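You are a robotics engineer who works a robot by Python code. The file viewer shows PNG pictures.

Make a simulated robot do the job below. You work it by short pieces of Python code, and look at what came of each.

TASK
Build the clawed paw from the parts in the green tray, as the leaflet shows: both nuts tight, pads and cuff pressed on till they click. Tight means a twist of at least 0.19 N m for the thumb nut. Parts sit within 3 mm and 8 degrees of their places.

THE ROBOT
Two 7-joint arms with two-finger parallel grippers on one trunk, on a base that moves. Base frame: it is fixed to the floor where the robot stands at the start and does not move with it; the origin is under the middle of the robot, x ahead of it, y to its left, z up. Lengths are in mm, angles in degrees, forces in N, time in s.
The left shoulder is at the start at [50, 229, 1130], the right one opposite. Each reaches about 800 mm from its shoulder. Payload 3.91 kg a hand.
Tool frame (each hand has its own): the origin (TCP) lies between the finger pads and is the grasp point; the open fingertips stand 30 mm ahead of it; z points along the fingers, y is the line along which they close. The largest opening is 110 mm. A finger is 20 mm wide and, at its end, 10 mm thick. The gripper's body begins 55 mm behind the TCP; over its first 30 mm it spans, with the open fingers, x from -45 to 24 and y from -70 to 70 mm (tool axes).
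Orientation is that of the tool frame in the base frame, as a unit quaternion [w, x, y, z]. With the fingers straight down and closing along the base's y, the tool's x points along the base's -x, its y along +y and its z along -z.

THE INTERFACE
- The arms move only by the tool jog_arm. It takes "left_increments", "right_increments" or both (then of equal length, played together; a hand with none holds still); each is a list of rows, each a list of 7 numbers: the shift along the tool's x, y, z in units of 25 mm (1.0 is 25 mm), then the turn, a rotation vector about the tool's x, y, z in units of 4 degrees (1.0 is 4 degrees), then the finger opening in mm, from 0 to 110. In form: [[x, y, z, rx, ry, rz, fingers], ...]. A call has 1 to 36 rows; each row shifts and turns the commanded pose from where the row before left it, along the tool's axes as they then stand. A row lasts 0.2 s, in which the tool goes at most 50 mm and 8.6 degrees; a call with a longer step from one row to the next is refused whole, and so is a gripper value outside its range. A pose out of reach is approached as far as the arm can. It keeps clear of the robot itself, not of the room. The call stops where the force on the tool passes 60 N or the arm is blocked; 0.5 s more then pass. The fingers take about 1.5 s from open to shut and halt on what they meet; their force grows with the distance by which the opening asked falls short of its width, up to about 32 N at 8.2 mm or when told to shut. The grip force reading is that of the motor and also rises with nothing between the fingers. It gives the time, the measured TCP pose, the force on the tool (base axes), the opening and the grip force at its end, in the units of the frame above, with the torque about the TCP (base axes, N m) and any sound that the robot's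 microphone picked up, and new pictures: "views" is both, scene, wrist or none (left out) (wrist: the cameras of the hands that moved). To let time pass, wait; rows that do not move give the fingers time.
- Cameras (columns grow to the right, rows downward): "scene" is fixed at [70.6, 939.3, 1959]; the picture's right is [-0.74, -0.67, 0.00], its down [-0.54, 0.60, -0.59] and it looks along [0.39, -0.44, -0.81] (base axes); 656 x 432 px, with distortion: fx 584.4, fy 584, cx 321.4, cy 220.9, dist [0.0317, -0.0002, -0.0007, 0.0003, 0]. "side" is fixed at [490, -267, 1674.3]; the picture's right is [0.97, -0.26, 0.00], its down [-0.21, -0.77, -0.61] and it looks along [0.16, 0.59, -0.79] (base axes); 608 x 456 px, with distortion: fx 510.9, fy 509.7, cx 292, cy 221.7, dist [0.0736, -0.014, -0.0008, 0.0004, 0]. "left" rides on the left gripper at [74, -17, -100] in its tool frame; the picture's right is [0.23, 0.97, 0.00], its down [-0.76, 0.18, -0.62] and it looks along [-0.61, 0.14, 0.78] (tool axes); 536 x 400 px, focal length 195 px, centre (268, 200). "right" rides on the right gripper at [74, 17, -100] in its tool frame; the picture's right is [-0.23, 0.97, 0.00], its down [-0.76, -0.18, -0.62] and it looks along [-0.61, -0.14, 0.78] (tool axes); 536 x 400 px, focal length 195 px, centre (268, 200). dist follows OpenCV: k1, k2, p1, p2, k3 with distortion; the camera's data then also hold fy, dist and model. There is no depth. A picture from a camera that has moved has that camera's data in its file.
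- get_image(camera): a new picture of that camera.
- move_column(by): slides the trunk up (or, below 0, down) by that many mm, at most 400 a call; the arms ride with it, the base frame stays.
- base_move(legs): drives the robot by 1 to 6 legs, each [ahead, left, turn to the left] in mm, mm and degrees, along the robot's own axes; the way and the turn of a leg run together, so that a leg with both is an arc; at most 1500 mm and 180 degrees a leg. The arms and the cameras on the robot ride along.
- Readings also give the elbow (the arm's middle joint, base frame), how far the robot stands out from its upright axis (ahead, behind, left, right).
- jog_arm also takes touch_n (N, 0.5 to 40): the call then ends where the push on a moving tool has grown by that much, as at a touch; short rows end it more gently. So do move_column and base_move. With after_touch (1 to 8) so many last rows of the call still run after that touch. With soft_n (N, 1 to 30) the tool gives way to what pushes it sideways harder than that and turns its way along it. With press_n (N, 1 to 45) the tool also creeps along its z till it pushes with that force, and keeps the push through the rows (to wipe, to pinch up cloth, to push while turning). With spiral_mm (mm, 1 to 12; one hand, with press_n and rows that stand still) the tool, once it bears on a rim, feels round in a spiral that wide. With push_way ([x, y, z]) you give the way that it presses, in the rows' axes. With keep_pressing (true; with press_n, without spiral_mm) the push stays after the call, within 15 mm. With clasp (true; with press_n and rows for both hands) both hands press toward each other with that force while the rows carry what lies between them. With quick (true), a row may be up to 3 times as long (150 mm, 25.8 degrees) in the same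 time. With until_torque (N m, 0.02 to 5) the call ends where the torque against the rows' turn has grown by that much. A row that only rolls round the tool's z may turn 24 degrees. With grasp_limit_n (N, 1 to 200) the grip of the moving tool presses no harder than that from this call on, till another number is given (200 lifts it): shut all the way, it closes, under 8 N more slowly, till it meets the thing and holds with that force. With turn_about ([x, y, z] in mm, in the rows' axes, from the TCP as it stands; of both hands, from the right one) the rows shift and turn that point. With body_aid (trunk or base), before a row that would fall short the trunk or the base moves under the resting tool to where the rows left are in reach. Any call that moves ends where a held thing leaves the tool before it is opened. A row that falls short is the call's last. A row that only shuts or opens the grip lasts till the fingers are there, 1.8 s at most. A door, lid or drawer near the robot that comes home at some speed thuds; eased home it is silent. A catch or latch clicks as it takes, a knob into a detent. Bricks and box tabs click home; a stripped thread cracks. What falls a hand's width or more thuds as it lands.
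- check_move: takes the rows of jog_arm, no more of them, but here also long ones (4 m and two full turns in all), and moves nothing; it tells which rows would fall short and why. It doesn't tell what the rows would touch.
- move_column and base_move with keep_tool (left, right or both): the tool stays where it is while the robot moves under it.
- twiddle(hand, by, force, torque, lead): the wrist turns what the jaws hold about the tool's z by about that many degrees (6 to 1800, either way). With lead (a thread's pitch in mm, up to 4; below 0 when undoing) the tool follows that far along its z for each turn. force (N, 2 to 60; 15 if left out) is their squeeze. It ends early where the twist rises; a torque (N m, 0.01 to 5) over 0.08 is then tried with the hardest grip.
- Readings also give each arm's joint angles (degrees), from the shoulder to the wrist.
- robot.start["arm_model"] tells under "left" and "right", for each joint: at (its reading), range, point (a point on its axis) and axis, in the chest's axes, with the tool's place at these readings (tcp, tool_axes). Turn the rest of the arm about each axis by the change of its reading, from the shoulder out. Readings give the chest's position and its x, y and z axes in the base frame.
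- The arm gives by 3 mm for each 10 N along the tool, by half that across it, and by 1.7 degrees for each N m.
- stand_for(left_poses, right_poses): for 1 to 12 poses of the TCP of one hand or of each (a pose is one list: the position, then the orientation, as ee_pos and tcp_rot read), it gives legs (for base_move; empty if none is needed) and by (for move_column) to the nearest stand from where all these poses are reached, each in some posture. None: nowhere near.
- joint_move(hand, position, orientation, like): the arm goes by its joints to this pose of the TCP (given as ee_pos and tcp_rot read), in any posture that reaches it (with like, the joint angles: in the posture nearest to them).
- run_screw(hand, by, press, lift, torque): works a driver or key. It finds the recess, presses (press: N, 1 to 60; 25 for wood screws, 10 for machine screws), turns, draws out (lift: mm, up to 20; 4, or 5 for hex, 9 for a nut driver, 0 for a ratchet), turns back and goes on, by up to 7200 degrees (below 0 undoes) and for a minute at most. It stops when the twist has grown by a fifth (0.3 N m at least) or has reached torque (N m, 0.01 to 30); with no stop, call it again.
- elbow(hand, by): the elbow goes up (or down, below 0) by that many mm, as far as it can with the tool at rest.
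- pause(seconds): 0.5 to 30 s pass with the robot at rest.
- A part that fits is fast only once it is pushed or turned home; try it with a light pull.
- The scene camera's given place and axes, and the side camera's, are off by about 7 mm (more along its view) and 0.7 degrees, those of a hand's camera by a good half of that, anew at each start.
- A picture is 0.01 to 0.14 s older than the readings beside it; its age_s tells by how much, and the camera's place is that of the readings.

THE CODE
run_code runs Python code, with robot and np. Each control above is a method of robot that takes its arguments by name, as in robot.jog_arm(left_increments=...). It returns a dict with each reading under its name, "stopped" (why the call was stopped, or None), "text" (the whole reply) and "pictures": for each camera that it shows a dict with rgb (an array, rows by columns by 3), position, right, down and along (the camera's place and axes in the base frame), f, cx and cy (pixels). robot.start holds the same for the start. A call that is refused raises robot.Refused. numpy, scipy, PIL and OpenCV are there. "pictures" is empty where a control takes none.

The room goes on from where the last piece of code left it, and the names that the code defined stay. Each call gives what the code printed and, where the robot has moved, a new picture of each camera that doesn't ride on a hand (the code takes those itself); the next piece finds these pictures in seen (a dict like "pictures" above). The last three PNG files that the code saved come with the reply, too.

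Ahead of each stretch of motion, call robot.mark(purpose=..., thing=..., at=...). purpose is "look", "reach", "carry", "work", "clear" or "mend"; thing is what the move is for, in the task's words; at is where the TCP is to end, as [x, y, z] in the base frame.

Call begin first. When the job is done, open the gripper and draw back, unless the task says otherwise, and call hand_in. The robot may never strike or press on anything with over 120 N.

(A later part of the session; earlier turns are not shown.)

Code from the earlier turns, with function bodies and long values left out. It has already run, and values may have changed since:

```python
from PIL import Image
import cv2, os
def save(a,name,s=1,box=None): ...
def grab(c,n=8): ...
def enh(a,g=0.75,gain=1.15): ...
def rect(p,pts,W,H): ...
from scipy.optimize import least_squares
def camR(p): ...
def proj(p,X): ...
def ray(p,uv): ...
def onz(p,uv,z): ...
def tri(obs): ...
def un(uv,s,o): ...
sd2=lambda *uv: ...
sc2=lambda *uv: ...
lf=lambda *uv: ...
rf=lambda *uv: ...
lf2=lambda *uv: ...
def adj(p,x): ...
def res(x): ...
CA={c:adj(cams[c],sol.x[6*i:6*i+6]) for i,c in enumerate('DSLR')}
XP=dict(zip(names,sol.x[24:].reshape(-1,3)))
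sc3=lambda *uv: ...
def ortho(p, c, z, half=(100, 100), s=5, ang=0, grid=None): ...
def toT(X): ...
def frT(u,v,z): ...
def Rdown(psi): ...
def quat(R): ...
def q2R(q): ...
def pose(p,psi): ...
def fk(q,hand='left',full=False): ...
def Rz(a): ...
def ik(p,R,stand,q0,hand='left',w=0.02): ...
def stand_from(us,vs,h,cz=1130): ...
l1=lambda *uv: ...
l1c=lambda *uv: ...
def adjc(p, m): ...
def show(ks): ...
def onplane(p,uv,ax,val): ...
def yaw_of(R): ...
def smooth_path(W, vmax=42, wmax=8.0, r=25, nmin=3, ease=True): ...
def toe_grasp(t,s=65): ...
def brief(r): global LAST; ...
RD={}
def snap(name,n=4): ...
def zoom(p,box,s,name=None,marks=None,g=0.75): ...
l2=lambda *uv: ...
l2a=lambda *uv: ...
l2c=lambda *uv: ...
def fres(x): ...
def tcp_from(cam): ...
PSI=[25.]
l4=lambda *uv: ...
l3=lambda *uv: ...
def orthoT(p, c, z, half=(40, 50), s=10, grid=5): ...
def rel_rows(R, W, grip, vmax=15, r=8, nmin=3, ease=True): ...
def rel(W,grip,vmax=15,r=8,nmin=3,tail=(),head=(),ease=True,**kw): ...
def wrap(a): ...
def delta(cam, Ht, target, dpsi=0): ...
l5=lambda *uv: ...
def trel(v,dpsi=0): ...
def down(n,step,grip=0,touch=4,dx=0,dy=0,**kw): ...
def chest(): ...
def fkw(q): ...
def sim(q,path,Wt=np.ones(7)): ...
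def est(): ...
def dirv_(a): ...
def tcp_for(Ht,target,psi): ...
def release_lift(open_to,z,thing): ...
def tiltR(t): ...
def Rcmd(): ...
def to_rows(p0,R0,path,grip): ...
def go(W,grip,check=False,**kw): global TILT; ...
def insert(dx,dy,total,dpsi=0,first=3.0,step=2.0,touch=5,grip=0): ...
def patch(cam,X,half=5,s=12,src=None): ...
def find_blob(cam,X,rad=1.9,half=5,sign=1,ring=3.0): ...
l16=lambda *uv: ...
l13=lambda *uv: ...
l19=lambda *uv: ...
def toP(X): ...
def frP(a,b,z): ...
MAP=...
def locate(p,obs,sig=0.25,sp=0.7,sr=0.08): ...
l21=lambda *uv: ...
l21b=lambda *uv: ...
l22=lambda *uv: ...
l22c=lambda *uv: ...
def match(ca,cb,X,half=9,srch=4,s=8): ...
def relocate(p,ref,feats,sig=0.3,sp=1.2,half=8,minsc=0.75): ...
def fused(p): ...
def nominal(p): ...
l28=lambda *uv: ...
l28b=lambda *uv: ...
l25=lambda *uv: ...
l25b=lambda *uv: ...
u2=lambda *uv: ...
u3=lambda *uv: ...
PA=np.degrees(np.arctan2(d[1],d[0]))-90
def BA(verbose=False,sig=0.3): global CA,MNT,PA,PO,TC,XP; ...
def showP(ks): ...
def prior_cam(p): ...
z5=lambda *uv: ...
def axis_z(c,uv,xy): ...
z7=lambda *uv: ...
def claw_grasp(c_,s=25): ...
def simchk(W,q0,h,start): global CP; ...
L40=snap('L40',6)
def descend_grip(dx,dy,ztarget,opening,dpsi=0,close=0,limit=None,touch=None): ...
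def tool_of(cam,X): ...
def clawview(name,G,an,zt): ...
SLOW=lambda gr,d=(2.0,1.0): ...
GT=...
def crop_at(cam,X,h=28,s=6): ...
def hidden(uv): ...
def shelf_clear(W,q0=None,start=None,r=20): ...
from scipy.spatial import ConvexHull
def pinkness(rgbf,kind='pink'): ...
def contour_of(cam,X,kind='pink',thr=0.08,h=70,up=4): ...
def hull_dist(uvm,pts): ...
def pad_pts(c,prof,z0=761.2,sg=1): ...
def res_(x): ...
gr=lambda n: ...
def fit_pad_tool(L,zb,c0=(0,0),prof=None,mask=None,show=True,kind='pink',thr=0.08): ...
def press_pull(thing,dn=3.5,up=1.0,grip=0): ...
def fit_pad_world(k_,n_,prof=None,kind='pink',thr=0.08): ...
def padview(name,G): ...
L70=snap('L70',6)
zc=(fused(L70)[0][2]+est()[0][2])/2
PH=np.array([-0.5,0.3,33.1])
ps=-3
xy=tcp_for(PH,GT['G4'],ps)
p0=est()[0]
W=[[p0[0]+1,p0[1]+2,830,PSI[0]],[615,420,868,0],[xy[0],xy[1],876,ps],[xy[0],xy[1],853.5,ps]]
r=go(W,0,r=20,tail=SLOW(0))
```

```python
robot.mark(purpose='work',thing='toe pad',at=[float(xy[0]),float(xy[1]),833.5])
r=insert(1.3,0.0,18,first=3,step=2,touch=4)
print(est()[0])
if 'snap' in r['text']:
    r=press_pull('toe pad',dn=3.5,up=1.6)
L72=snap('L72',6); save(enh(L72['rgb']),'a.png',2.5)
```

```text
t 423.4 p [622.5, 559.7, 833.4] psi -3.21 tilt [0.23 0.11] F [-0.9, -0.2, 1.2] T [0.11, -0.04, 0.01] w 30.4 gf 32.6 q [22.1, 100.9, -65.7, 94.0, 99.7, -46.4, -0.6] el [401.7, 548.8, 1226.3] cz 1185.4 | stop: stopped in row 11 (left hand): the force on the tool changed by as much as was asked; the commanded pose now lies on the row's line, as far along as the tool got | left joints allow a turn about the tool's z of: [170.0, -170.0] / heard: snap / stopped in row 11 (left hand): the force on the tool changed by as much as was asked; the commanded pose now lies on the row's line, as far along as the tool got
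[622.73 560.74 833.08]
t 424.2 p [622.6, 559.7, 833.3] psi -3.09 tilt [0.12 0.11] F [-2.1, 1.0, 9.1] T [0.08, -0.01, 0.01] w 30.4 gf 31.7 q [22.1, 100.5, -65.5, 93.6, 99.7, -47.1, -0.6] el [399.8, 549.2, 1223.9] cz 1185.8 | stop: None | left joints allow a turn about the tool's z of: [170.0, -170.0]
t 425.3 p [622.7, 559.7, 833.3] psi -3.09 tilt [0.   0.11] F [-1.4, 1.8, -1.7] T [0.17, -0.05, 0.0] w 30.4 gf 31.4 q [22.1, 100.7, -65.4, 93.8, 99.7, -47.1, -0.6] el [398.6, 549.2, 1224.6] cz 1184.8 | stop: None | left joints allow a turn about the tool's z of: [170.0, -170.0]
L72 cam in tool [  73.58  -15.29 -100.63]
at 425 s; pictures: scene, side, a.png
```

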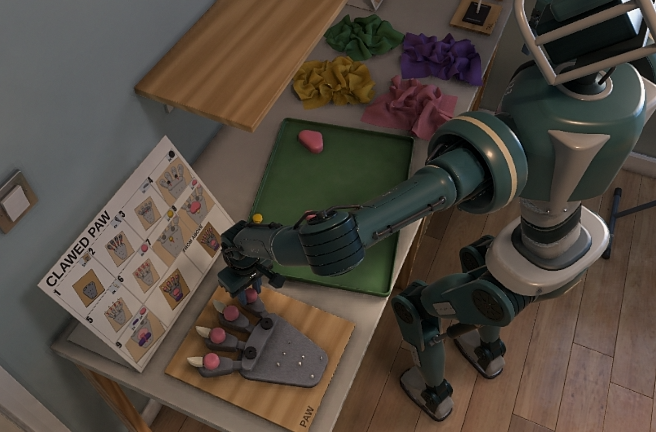

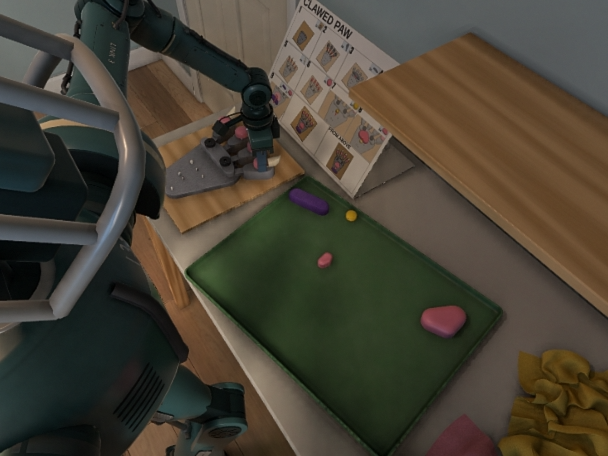

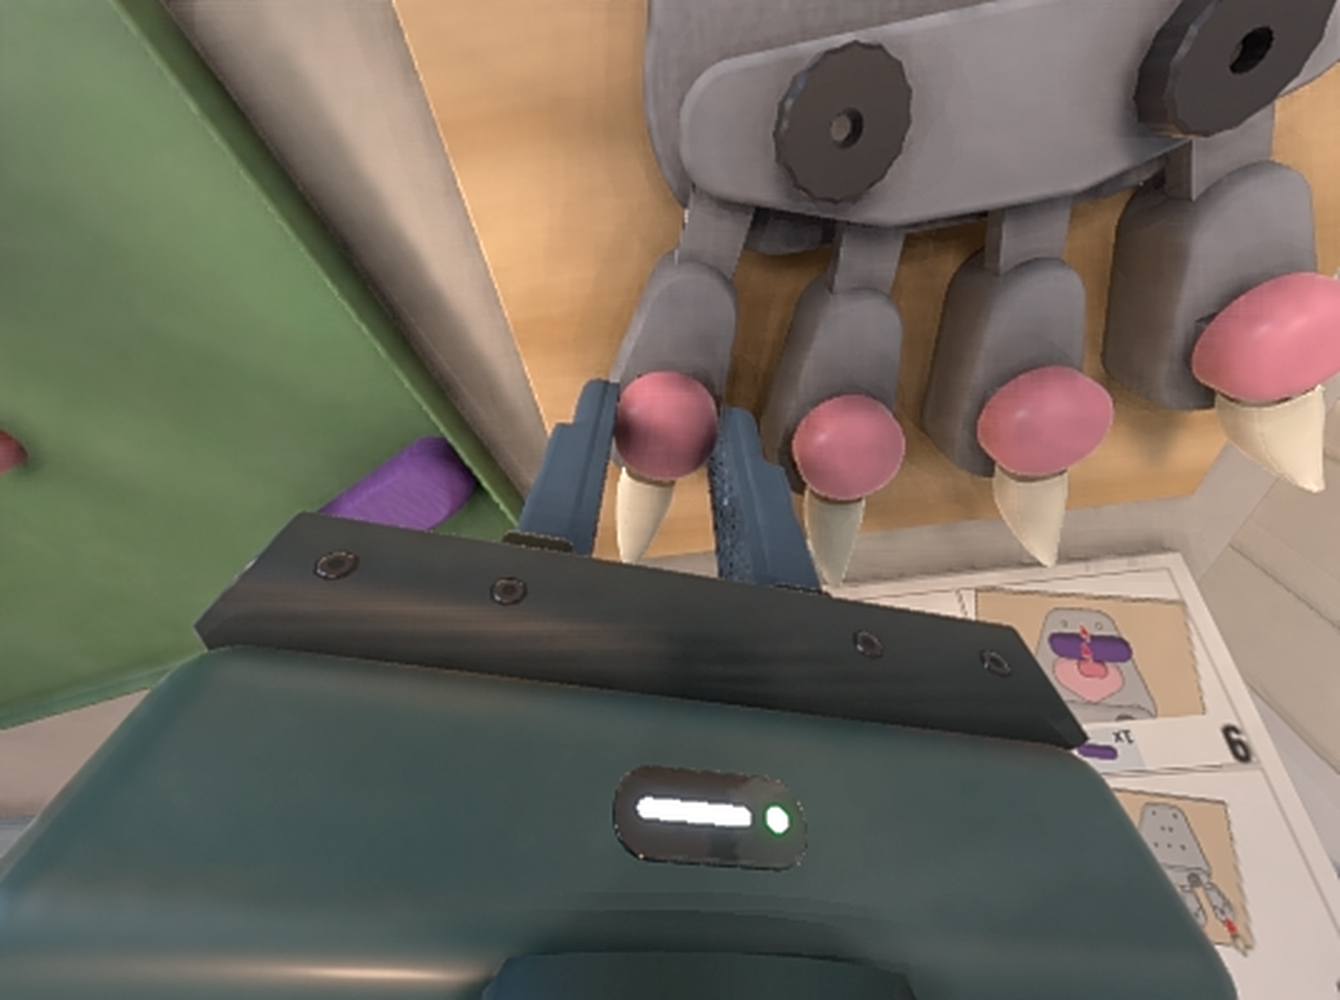

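```python
def contour_of(cam,X,kind='pink',thr=0.08,h=70,up=4,seed=None):
    uv=proj(cam,X)[0] if seed is None else np.array(seed,float); H,W=cam['rgbf'].shape[:2]
    x0,y0=max(int(uv[0]-h),0),max(int(uv[1]-h),0); x1,y1=min(int(uv[0]+h),W),min(int(uv[1]+h),H)
    f=cv2.resize(cam['rgbf'][y0:y1,x0:x1].astype(np.float32),None,fx=up,fy=up,interpolation=cv2.INTER_CUBIC)
    m=(pinkness(f,kind)>thr).astype(np.uint8)
    n,lab=cv2.connectedComponents(m); l=lab[int((uv[1]-y0+0.5)*up),int((uv[0]-x0+0.5)*up)]
    if l==0: return None
    cs,_=cv2.findContours((lab==l).astype(np.uint8),cv2.RETR_EXTERNAL,cv2.CHAIN_APPROX_NONE); c=max(cs,key=len)[:,0,:].astype(float)
    ok=(c[:,0]>3)&(c[:,1]>3)&(c[:,0]<m.shape[1]-4)&(c[:,1]<m.shape[0]-4)
    return ((c[ok]+0.5)/up-0.5+[x0,y0])[::3]
vs=[('yel',n_) for n_ in ['L41','L42','L66','L67','L68']]
CT=[(prior_cam(RD[n_]),contour_of(prior_cam(RD[n_]),XP[k_],kind='pink',thr=0.03,h=30)) for k_,n_ in vs]
def cyl_pts(c,R,H,z0=761.2,sg=1):
    th=np.linspace(0,2*np.pi,48,endpoint=False)
    return np.vstack([np.c_[c[0]+R*np.cos(th),c[1]+R*np.sin(th),np.full(48,z0+sg*z)] for z in (0,H)])
def res_(x): return np.concatenate([hull_dist(proj(c,cyl_pts(x[2+2*i:4+2*i],x[0],x[1])),ct)-0.3 for i,(c,ct) in enumerate(CT)])
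x0=np.r_[13,10,np.tile(XP['yel'][:2],len(vs))]
s=least_squares(res_,x0,loss='cauchy',f_scale=0.4); print(s.x[:2],s.x[2:].reshape(-1,2),np.median(np.abs(s.fun)))
tl=[]
for i,((c,ct),(k_,n_)) in enumerate(zip(CT,vs)):
    uv=proj(c,XP[k_])[0]; x0_,y0_=int(uv[0]-28),int(uv[1]-28); m=proj(c,cyl_pts(s.x[2+2*i:4+2*i],s.x[0],s.x[1]))
    tl.append(zoom(c,(x0_,y0_,x0_+56,y0_+56),5,None,m[ConvexHull(m).vertices][::3]))
Image.fromarray(np.hstack(tl)).save('a.png')
c68=prior_cam(RD['L68'])
Image.fromarray(np.hstack([ortho(prior_cam(RD[n_]),XP['yel'],772,half=(50,50),s=5,ang=18.6,grid=10) for n_ in ('L68','L59')])).save('b.png')
p0=est()[0]
W=[[p0[0],p0[1],884,PSI[0]],[720,450,836,12],[789,384.5,822,18.6],[789,384.5,810,18.6]]
print(shelf_clear(W))
```

```text
[12.22 10.38] [[791.44 387.27]
 [793.33 387.96]
 [788.91 389.7 ]
 [790.34 389.75]
 [791.21 383.18]] 0.1994380145456745
(array([226., 219., 187., 156., 127., 104.,  88.,  81.,  83.,  91.]), array([ 38.33,  59.61, -49.69,  78.77,  68.06, -79.05,  41.32]))
at 425 s; pictures: a.png, b.png
```

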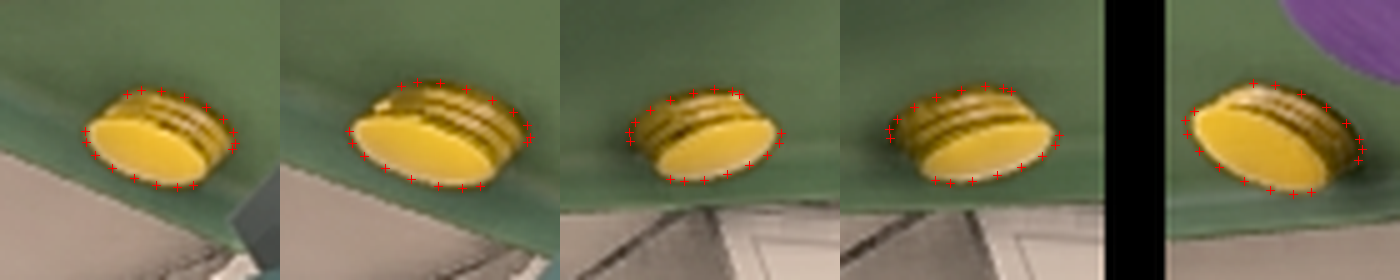

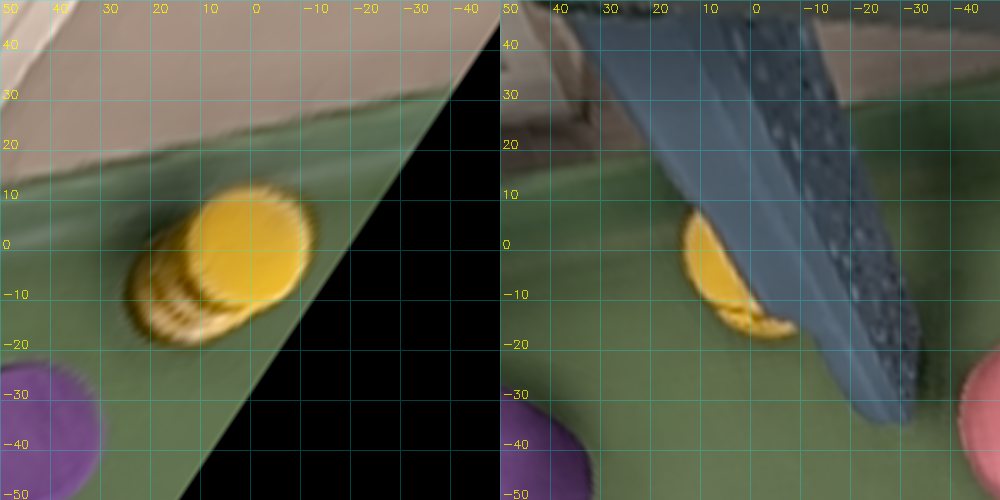

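```python
r=brief(robot.jog_arm(left_increments=[[0,0,-1.0/25,0,0,0,0]]+[[0,0,0,0,0,0,0]]*3,views='none'))
if r['left_contact_force'][2]<-2.5:
    release_lift(42,884,'toe pad')
    p0=est()[0]
    robot.mark(purpose='reach',thing='yellow squeaker',at=[790.3,385.3,793.5])
    W=[[p0[0],p0[1],884,PSI[0]],[720,450,838,18],[790.3,385.3,824,30],[790.3,385.3,814,30]]
    gr=lambda n:[42,42,42]+[35]*(n-3)
    r=go(W,gr,r=20,tail=SLOW(35))
    L73=snap('L73',6); save(enh(L73['rgb']),'a.png',2.5)
    zc=(fused(L73)[0][2]+est()[0][2])/2; print(zc)
    Image.fromarray(orthoT(L73,(0,0),zc-771.6,half=(50,40),s=10)).save('b.png')
```

```text
t 426.2 p [622.7, 559.6, 833.4] psi -3.09 tilt [0.   0.11] F [-2.4, 1.5, -5.3] T [0.19, -0.03, -0.02] w 30.4 gf 32.1 q [22.1, 100.7, -65.4, 93.9, 99.7, -47.2, -0.6] el [398.2, 550.1, 1224.6] cz 1184.9 | stop: None | left joints allow a turn about the tool's z of: [170.0, -170.0]
t 427.2 p [622.9, 559.5, 833.4] psi -3.09 tilt [0. 0.] F [-0.1, 0.5, 0.1] T [-0.02, 0.02, 0.01] w 42.5 gf 0.2 q [22.1, 100.7, -65.4, 93.8, 99.8, -47.1, -0.7] el [398.8, 547.6, 1226.6] cz 1184.9 | stop: None | left joints allow a turn about the tool's z of: [170.0, -170.0]
t 429.9 p [789.4, 384.4, 812.6] psi 29.66 tilt [0.05 0.25] F [-0.2, -0.1, 0.9] T [0.01, 0.03, -0.02] w 35.4 gf 0.1 q [38.0, 60.1, -48.5, 79.8, 67.9, -80.1, 52.7] el [512.0, 483.1, 1060.5] cz 1184.9 | stop: None | left joints allow a turn about the tool's z of: [220.0, -120.0]
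L73 cam in tool [  74.32  -17.13 -101.88]
812.6699782093291
at 430 s; pictures: scene, side, a.png, b.png
```

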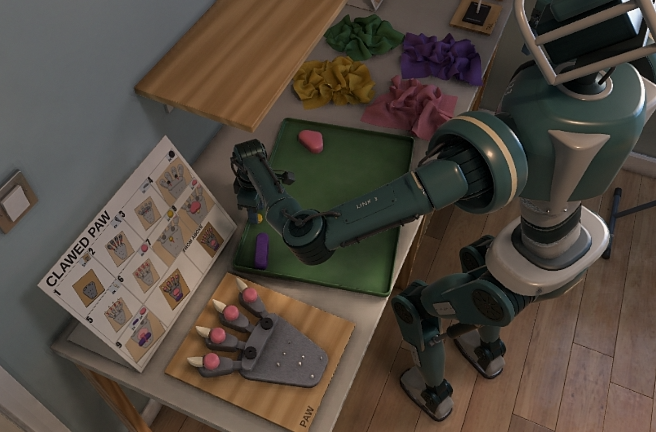

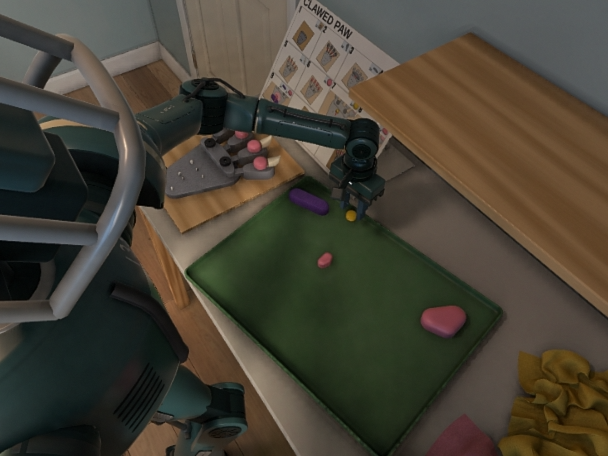

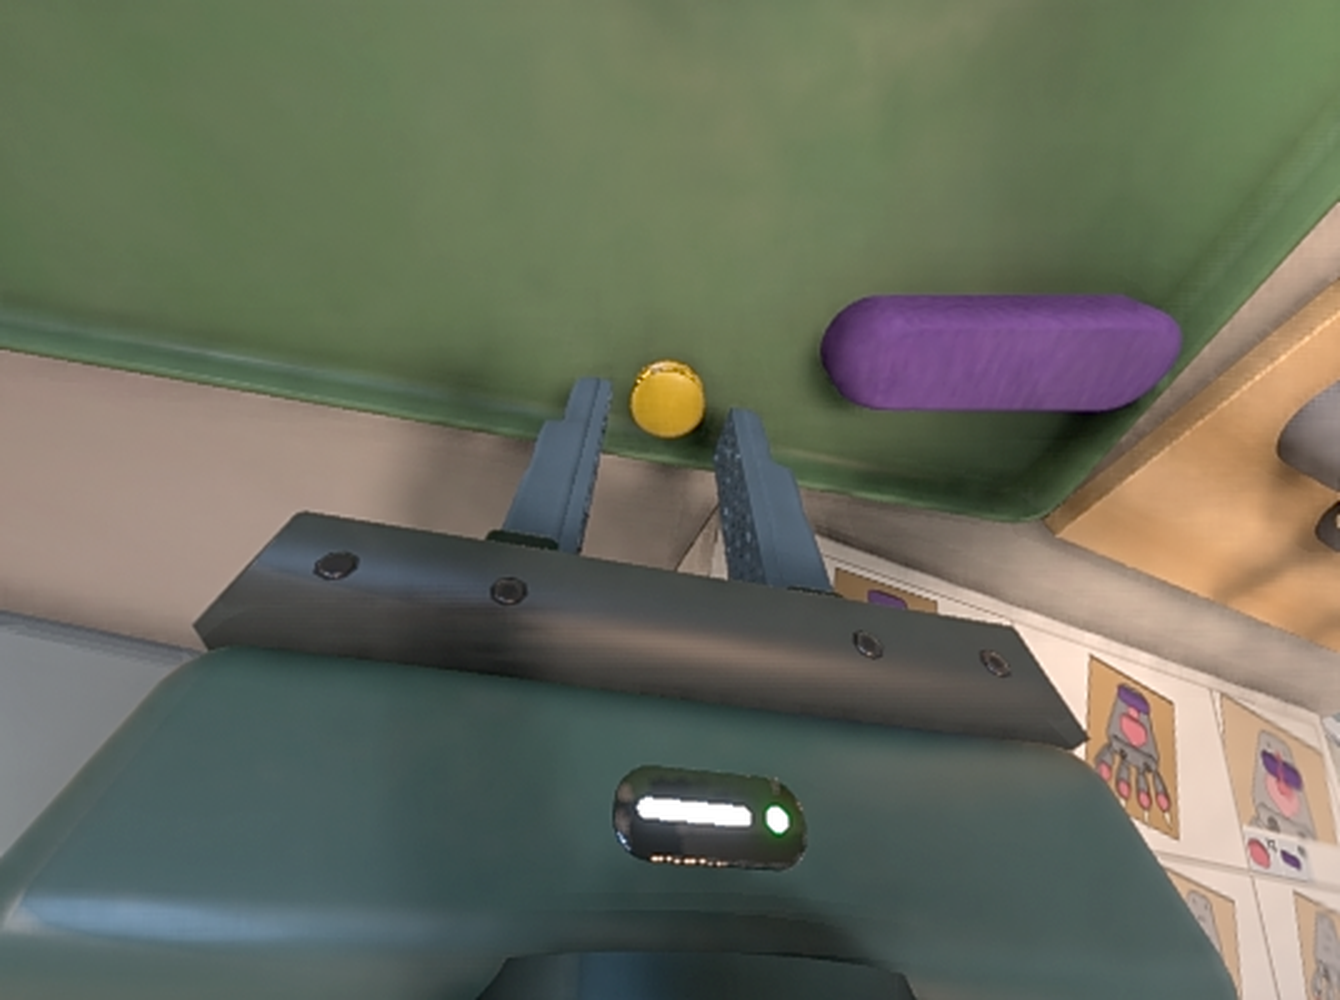

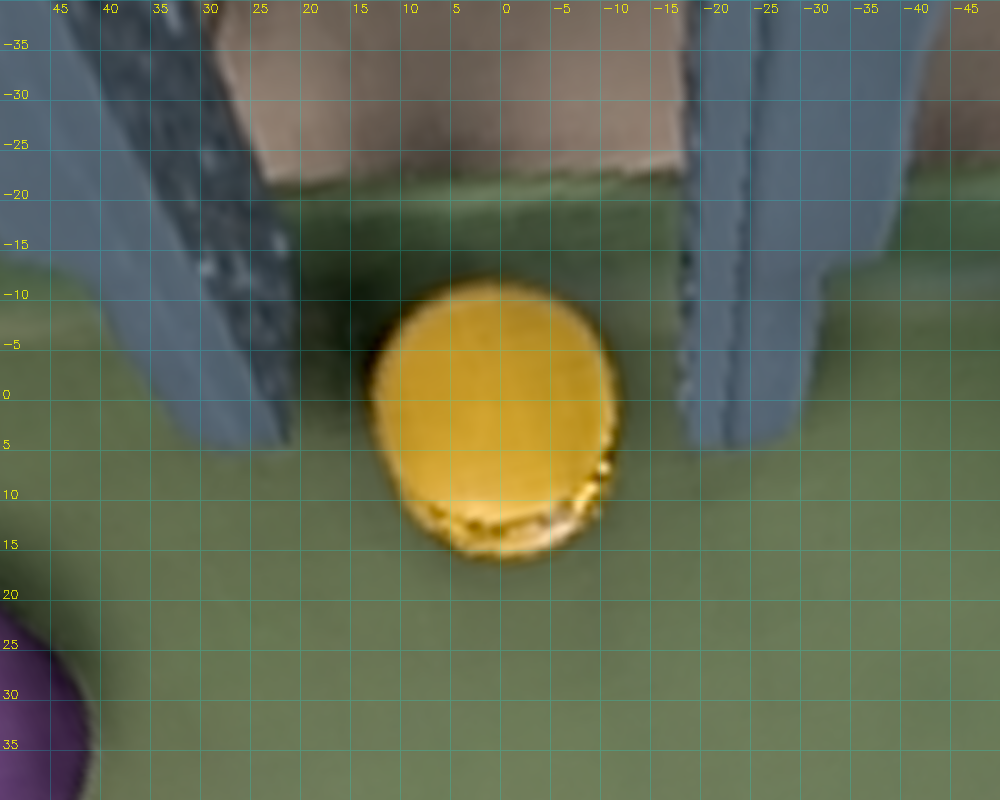

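```python
r=descend_grip(0.3,0.4,794.0,35)
L74=snap('L74',6)
zc=(fused(L74)[0][2]+est()[0][2])/2; print(zc)
Image.fromarray(np.hstack([orthoT(L74,(0,0),zc-771.6,half=(20,20),s=15,grid=2),orthoT(L74,(0,0),zc-761.2,half=(20,20),s=15,grid=2)])).save('b.png')
```

```text
t 431.9 p [788.9, 385.3, 795.5] psi 30.27 tilt [0.19 0.17] F [0.7, 0.0, 0.0] T [-0.02, -0.01, -0.01] w 22.8 gf 31.6 q [36.9, 58.7, -48.9, 77.6, 66.9, -78.1, 52.4] el [509.9, 475.8, 1053.7] cz 1184.9 | stop: None | left joints allow a turn about the tool's z of: [220.0, -120.0]
L74 cam in tool [  73.83  -17.47 -100.64]
794.9978634812032
at 432 s; pictures: scene, side, b.png
```

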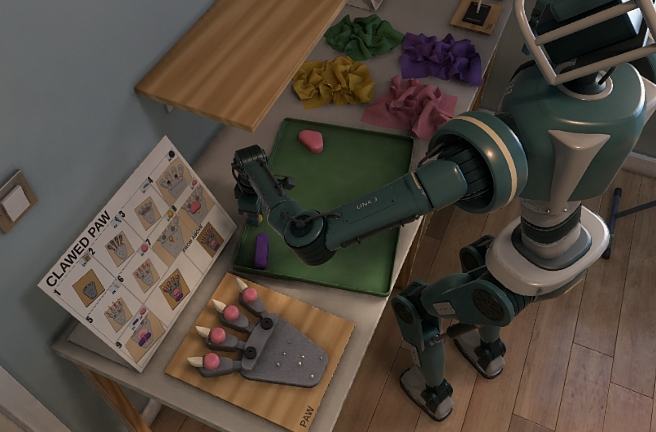

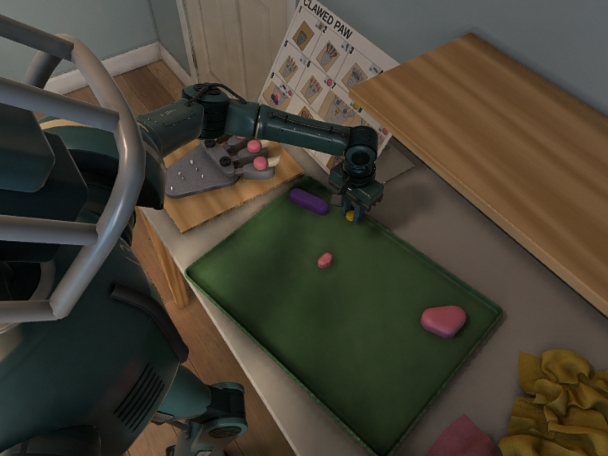

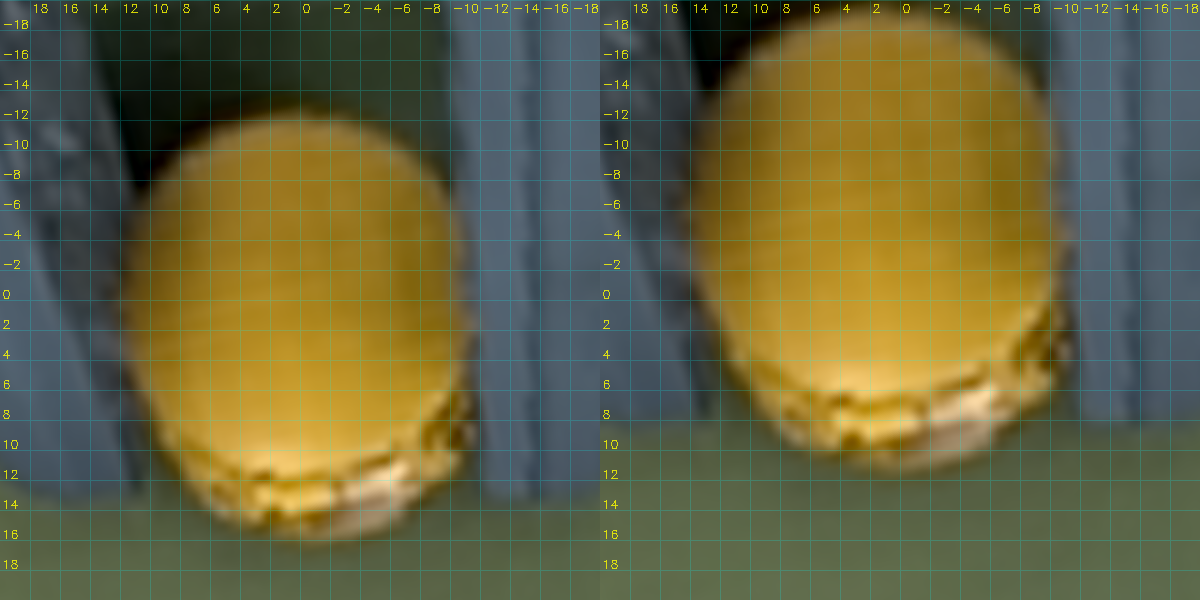

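```python
YH=np.array([-0.45,0.25,33.8]); ps=-33
TM=XP['TpM']+[0.7,0.2,0]
xy=tcp_for(YH,TM,ps); print(xy)
p0=est()[0]
robot.mark(purpose='carry',thing='yellow squeaker',at=[float(xy[0]),float(xy[1]),815.5])
W=[[p0[0]-3,p0[1],826,PSI[0]],[690,420,842,12],[560,510,862,-15],[xy[0],xy[1],860,ps],[xy[0],xy[1],832,ps]]
print(shelf_clear(W)[0])
r=go(W,0,r=20,tail=SLOW(0))
L75=snap('L75',8); save(enh(L75['rgb']),'a.png',2.5)
P_,R_=fused(L75); print(P_,est()[0]); c75=prior_cam(L75)
ks=['TpL','TpM','TpR','TsL','TsR','TcL','TcR']
print({k:np.round(tool_of(c75,XP[k]),1) for k in ks})
Image.fromarray(np.hstack([ortho(c75,frP(-78,0,0),z,half=(42,42),s=8,ang=PA,grid=4) for z in (781.5,790.1)])).save('b.png')
```

```text
[476.34 601.43]
[ 95.  77.  79.  95. 122. 154. 189. 226. 263. 300. 339. 359. 361.]
t 435.3 p [476.9, 602.4, 830.1] psi -33.35 tilt [0. 0.] F [0.2, 0.1, 1.0] T [0.02, 0.02, 0.01] w 22.8 gf 31.9 q [29.8, 115.3, -95.5, 102.5, 113.6, -27.2, -51.7] el [344.5, 539.7, 1282.2] cz 1183.6 | stop: None | left joints allow a turn about the tool's z of: [120.0, -260.0]
L75 cam in tool [  74.82  -16.92 -100.9 ]
[476.46 602.9  830.28] [477.49 602.55 829.24]
{'TpL': array([21.5, 15.5, 40.2]), 'TpM': array([-0.7, -1.6, 42.2]), 'TpR': array([-22.9, -18.7,  40.2]), 'TsL': array([ 30.8, -29.2,  40.3]), 'TsR': array([ 18. , -39. ,  40.3]), 'TcL': array([ 63.1, -48.4,  40.3]), 'TcR': array([ 28.3, -75.2,  40.3])}
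at 435 s; pictures: scene, side, a.png, b.png
```

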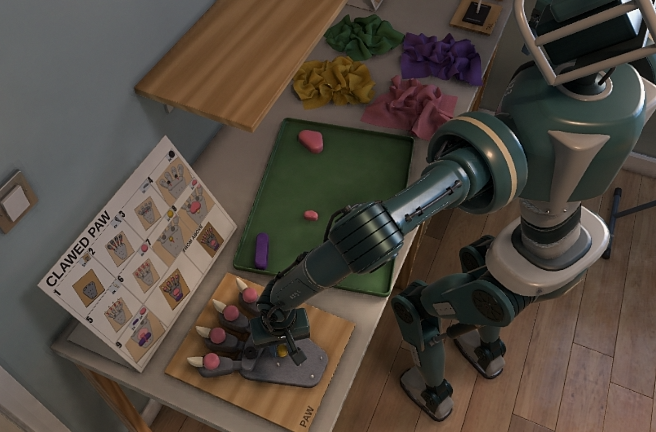

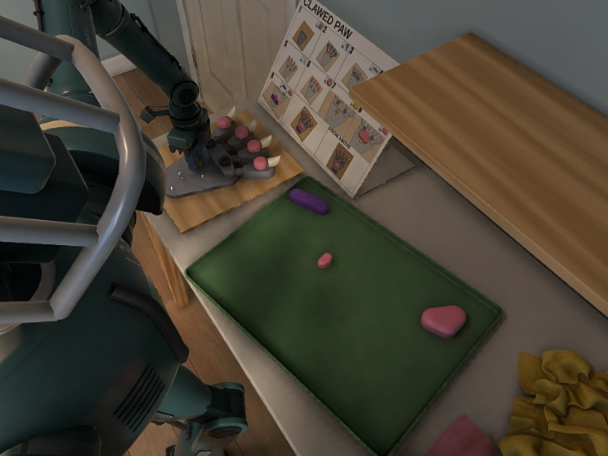

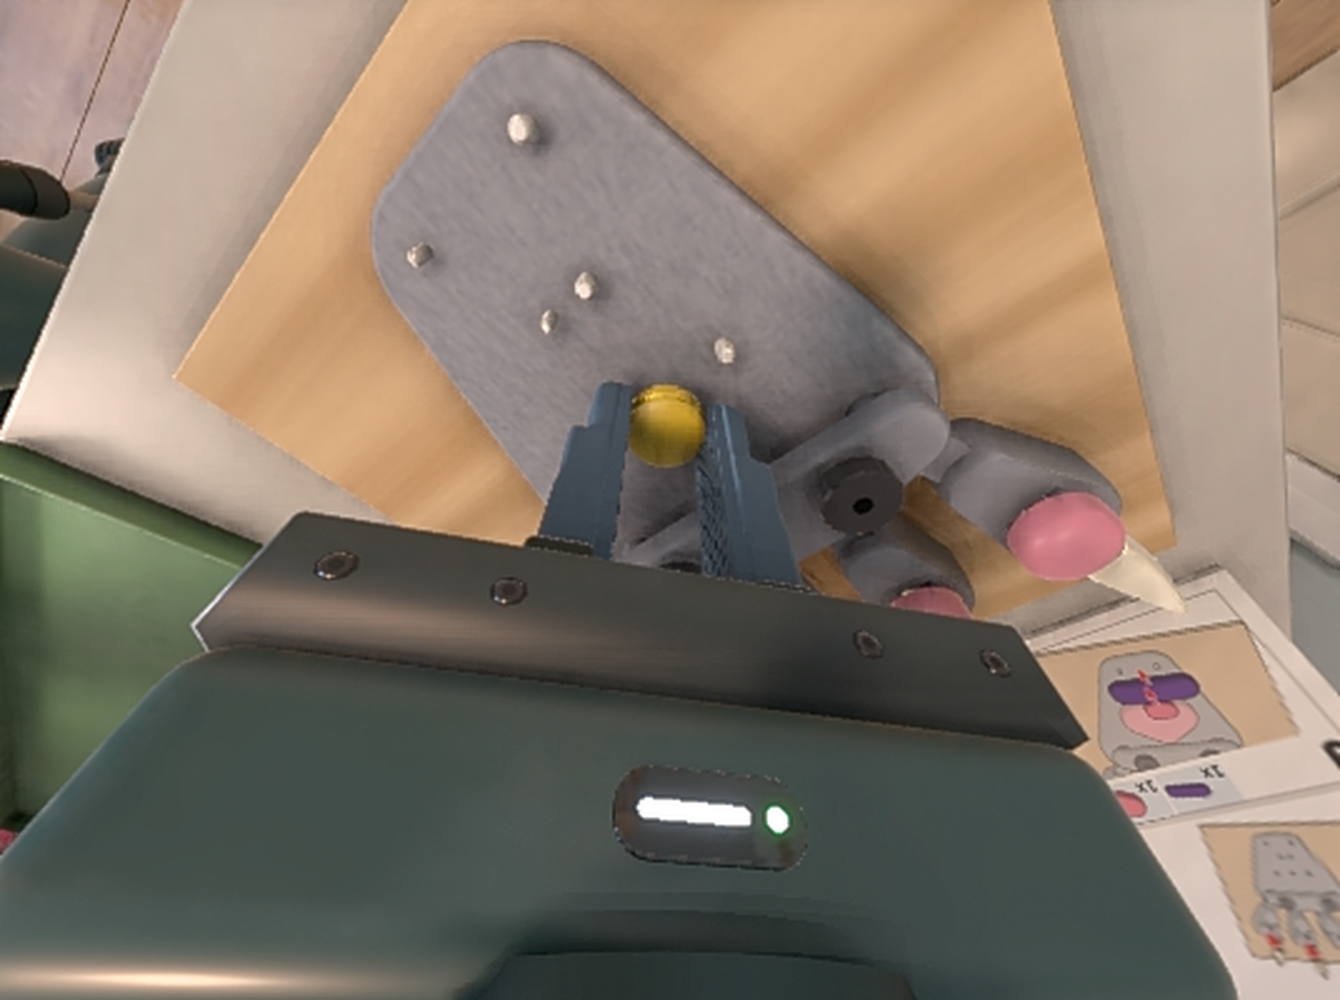

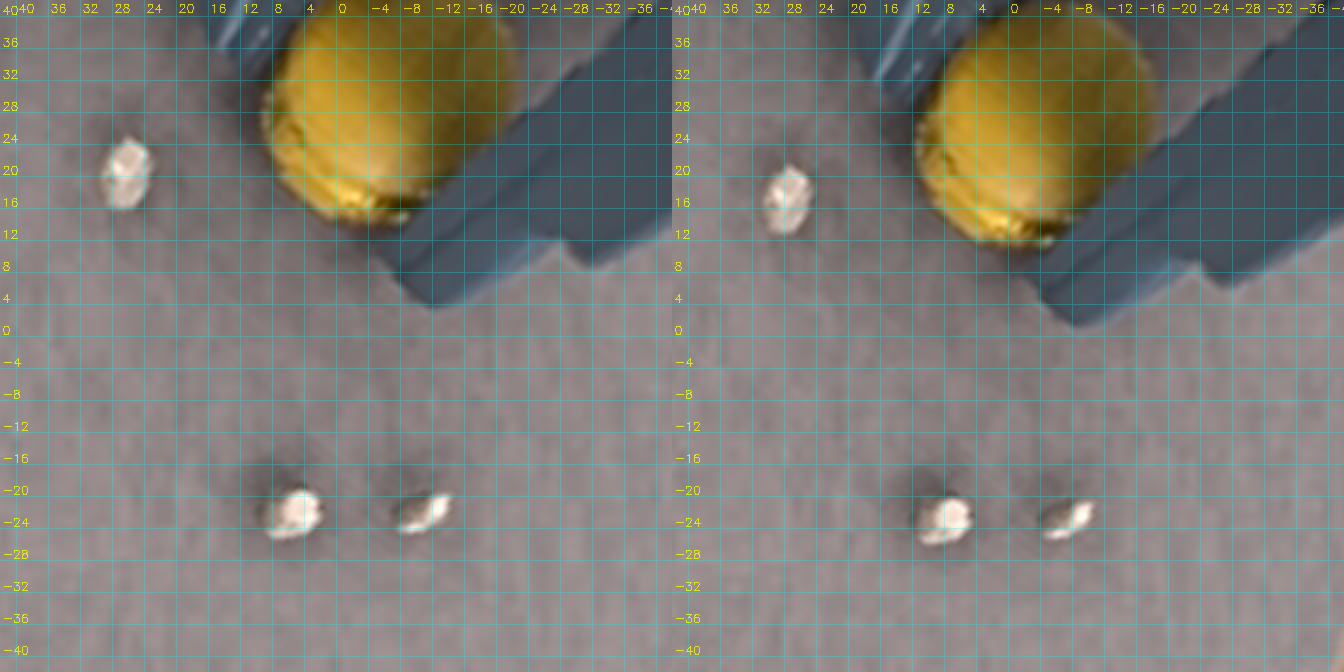

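```python
ks=['TpL','TsL','TsR','TcL','TcR','NL']
def pin_tiles(cam,ks,half=7,s=16,dz=(0,)):
    rows=[]
    for d in dz:
        tl=[]
        for k in ks:
            X=MAP[k]; im=ortho(cam,X,X[2]+d,half=(half,half),s=s,ang=PA,grid=2); im=np.ascontiguousarray(im); cv2.putText(im,k,(4,im.shape[0]-6),0,0.5,(255,0,0),1); tl.append(im)
        rows.append(np.hstack(tl))
    return np.vstack(rows)
Image.fromarray(np.vstack([pin_tiles(c75,ks),pin_tiles(prior_cam(L40),['TpL','TsL','TsR','TpM','TpR','NL'])])).save('a.png')
```

```text
at 435 s; pictures: a.png
```

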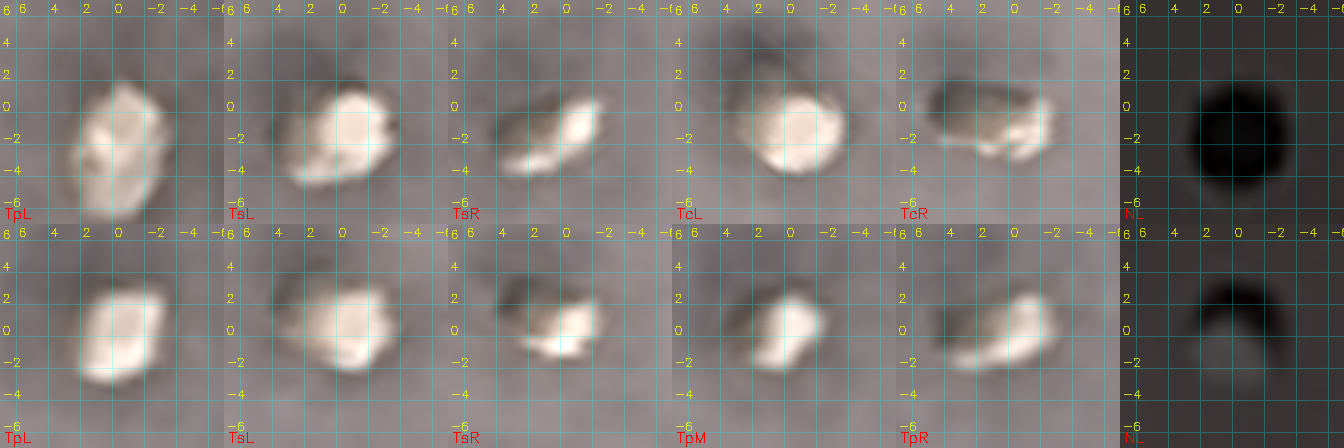

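```python
r=insert(-0.3,-2.7,18,first=4,step=2,touch=4)
print(est()[0])
L76=snap('L76',6); save(enh(L76['rgb']),'a.png',2.5); c76=prior_cam(L76); print(fused(L76)[0])
Image.fromarray(pin_tiles(c76,ks)).save('b.png'); print(tool_of(c76,XP['TpM']))
```

```text
t 437.9 p [477.0, 600.8, 815.5] psi -33.35 tilt [0. 0.] F [0.2, -0.6, 1.8] T [0.0, 0.04, 0.02] w 22.7 gf 32.5 q [29.3, 113.0, -96.5, 101.5, 112.8, -25.3, -50.6] el [352.5, 543.3, 1274.3] cz 1183.6 | stop: stopped in row 10 (left hand): the force on the tool changed by as much as was asked; the commanded pose now lies on the row's line, as far along as the tool got | left joints allow a turn about the tool's z of: [120.0, -260.0] / stopped in row 10 (left hand): the force on the tool changed by as much as was asked; the commanded pose now lies on the row's line, as far along as the tool got
[477.41 600.43 814.65]
L76 cam in tool [  73.52  -17.63 -100.5 ]
[476.87 600.58 815.47]
[ 0.95  0.14 27.43]
at 438 s; pictures: scene, side, a.png, b.png
```

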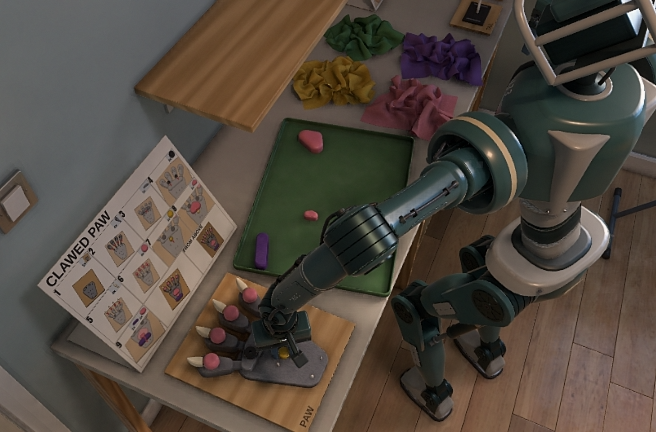

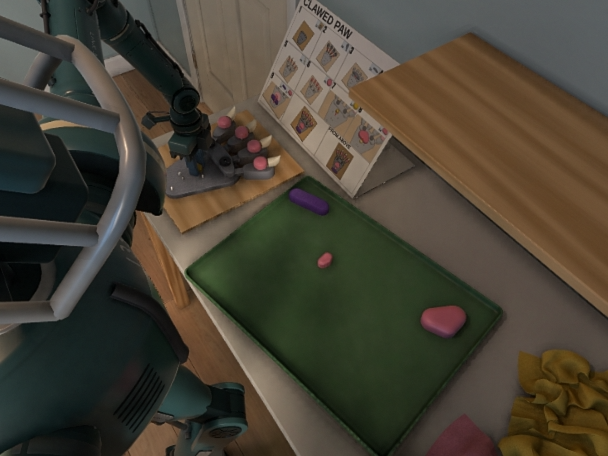

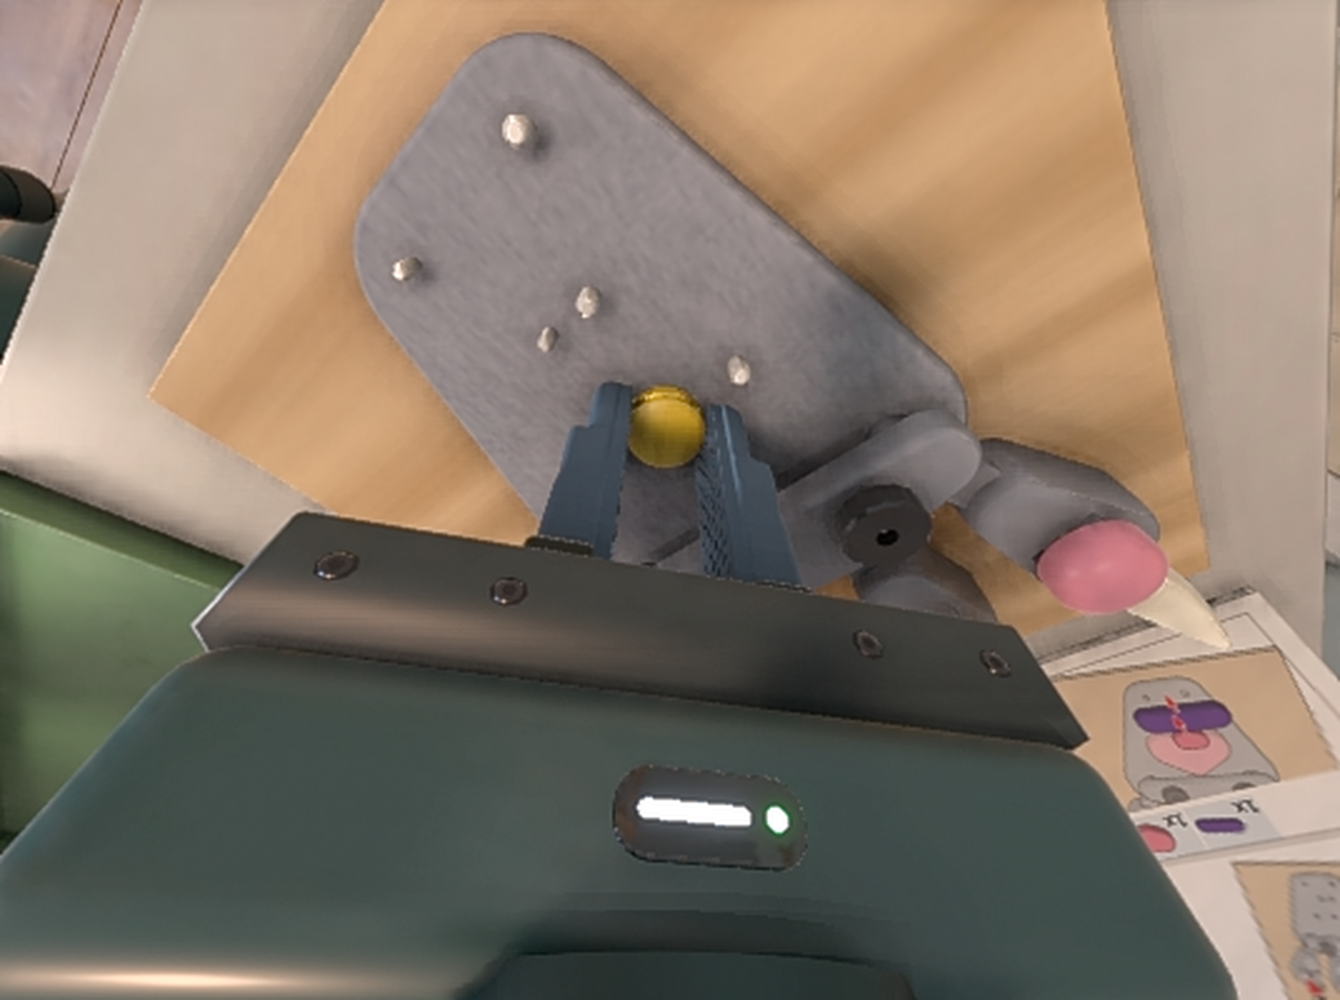

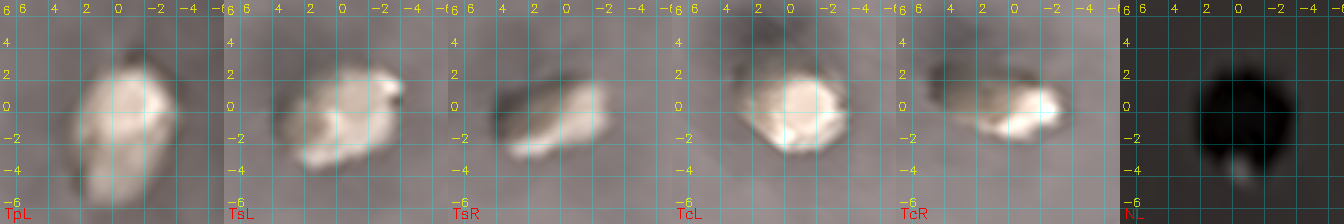

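```python
for n_ in ['L2','L51','L52','L59','L63','L64','L66','L67']:
    c=prior_cam(RD[n_]); print(n_,np.round(proj(c,XP['palm'])[0]))
tl=[]
for n_ in ['L63','L64','L51']:
    c=prior_cam(RD[n_])
    tl.append(np.vstack([ortho(c,[877,98,0],z,half=(60,60),s=3.5,ang=-90,grid=10) for z in (761.2,775)]))
Image.fromarray(np.hstack(tl)).save('a.png')
SD2=grab('side',8); cD=dict(CA['D']); cD['rgbf']=SD2['rgbf']; cD['rgb']=SD2['rgb']
SC2=grab('scene',8); cS=dict(CA['S']); cS['rgbf']=SC2['rgbf']; cS['rgb']=SC2['rgb']
Image.fromarray(np.hstack([ortho(c,[877,98,0],772,half=(60,60),s=5,ang=-90,grid=10) for c in (cD,cS)])).save('b.png')
```

```text
L2 [ 53. 228.]
L51 [459. 245.]
L52 [481. 267.]
L59 [-66. 150.]
L63 [167.  49.]
L64 [149.  50.]
L66 [254. 234.]
L67 [253. 254.]
at 438 s; pictures: a.png, b.png
```

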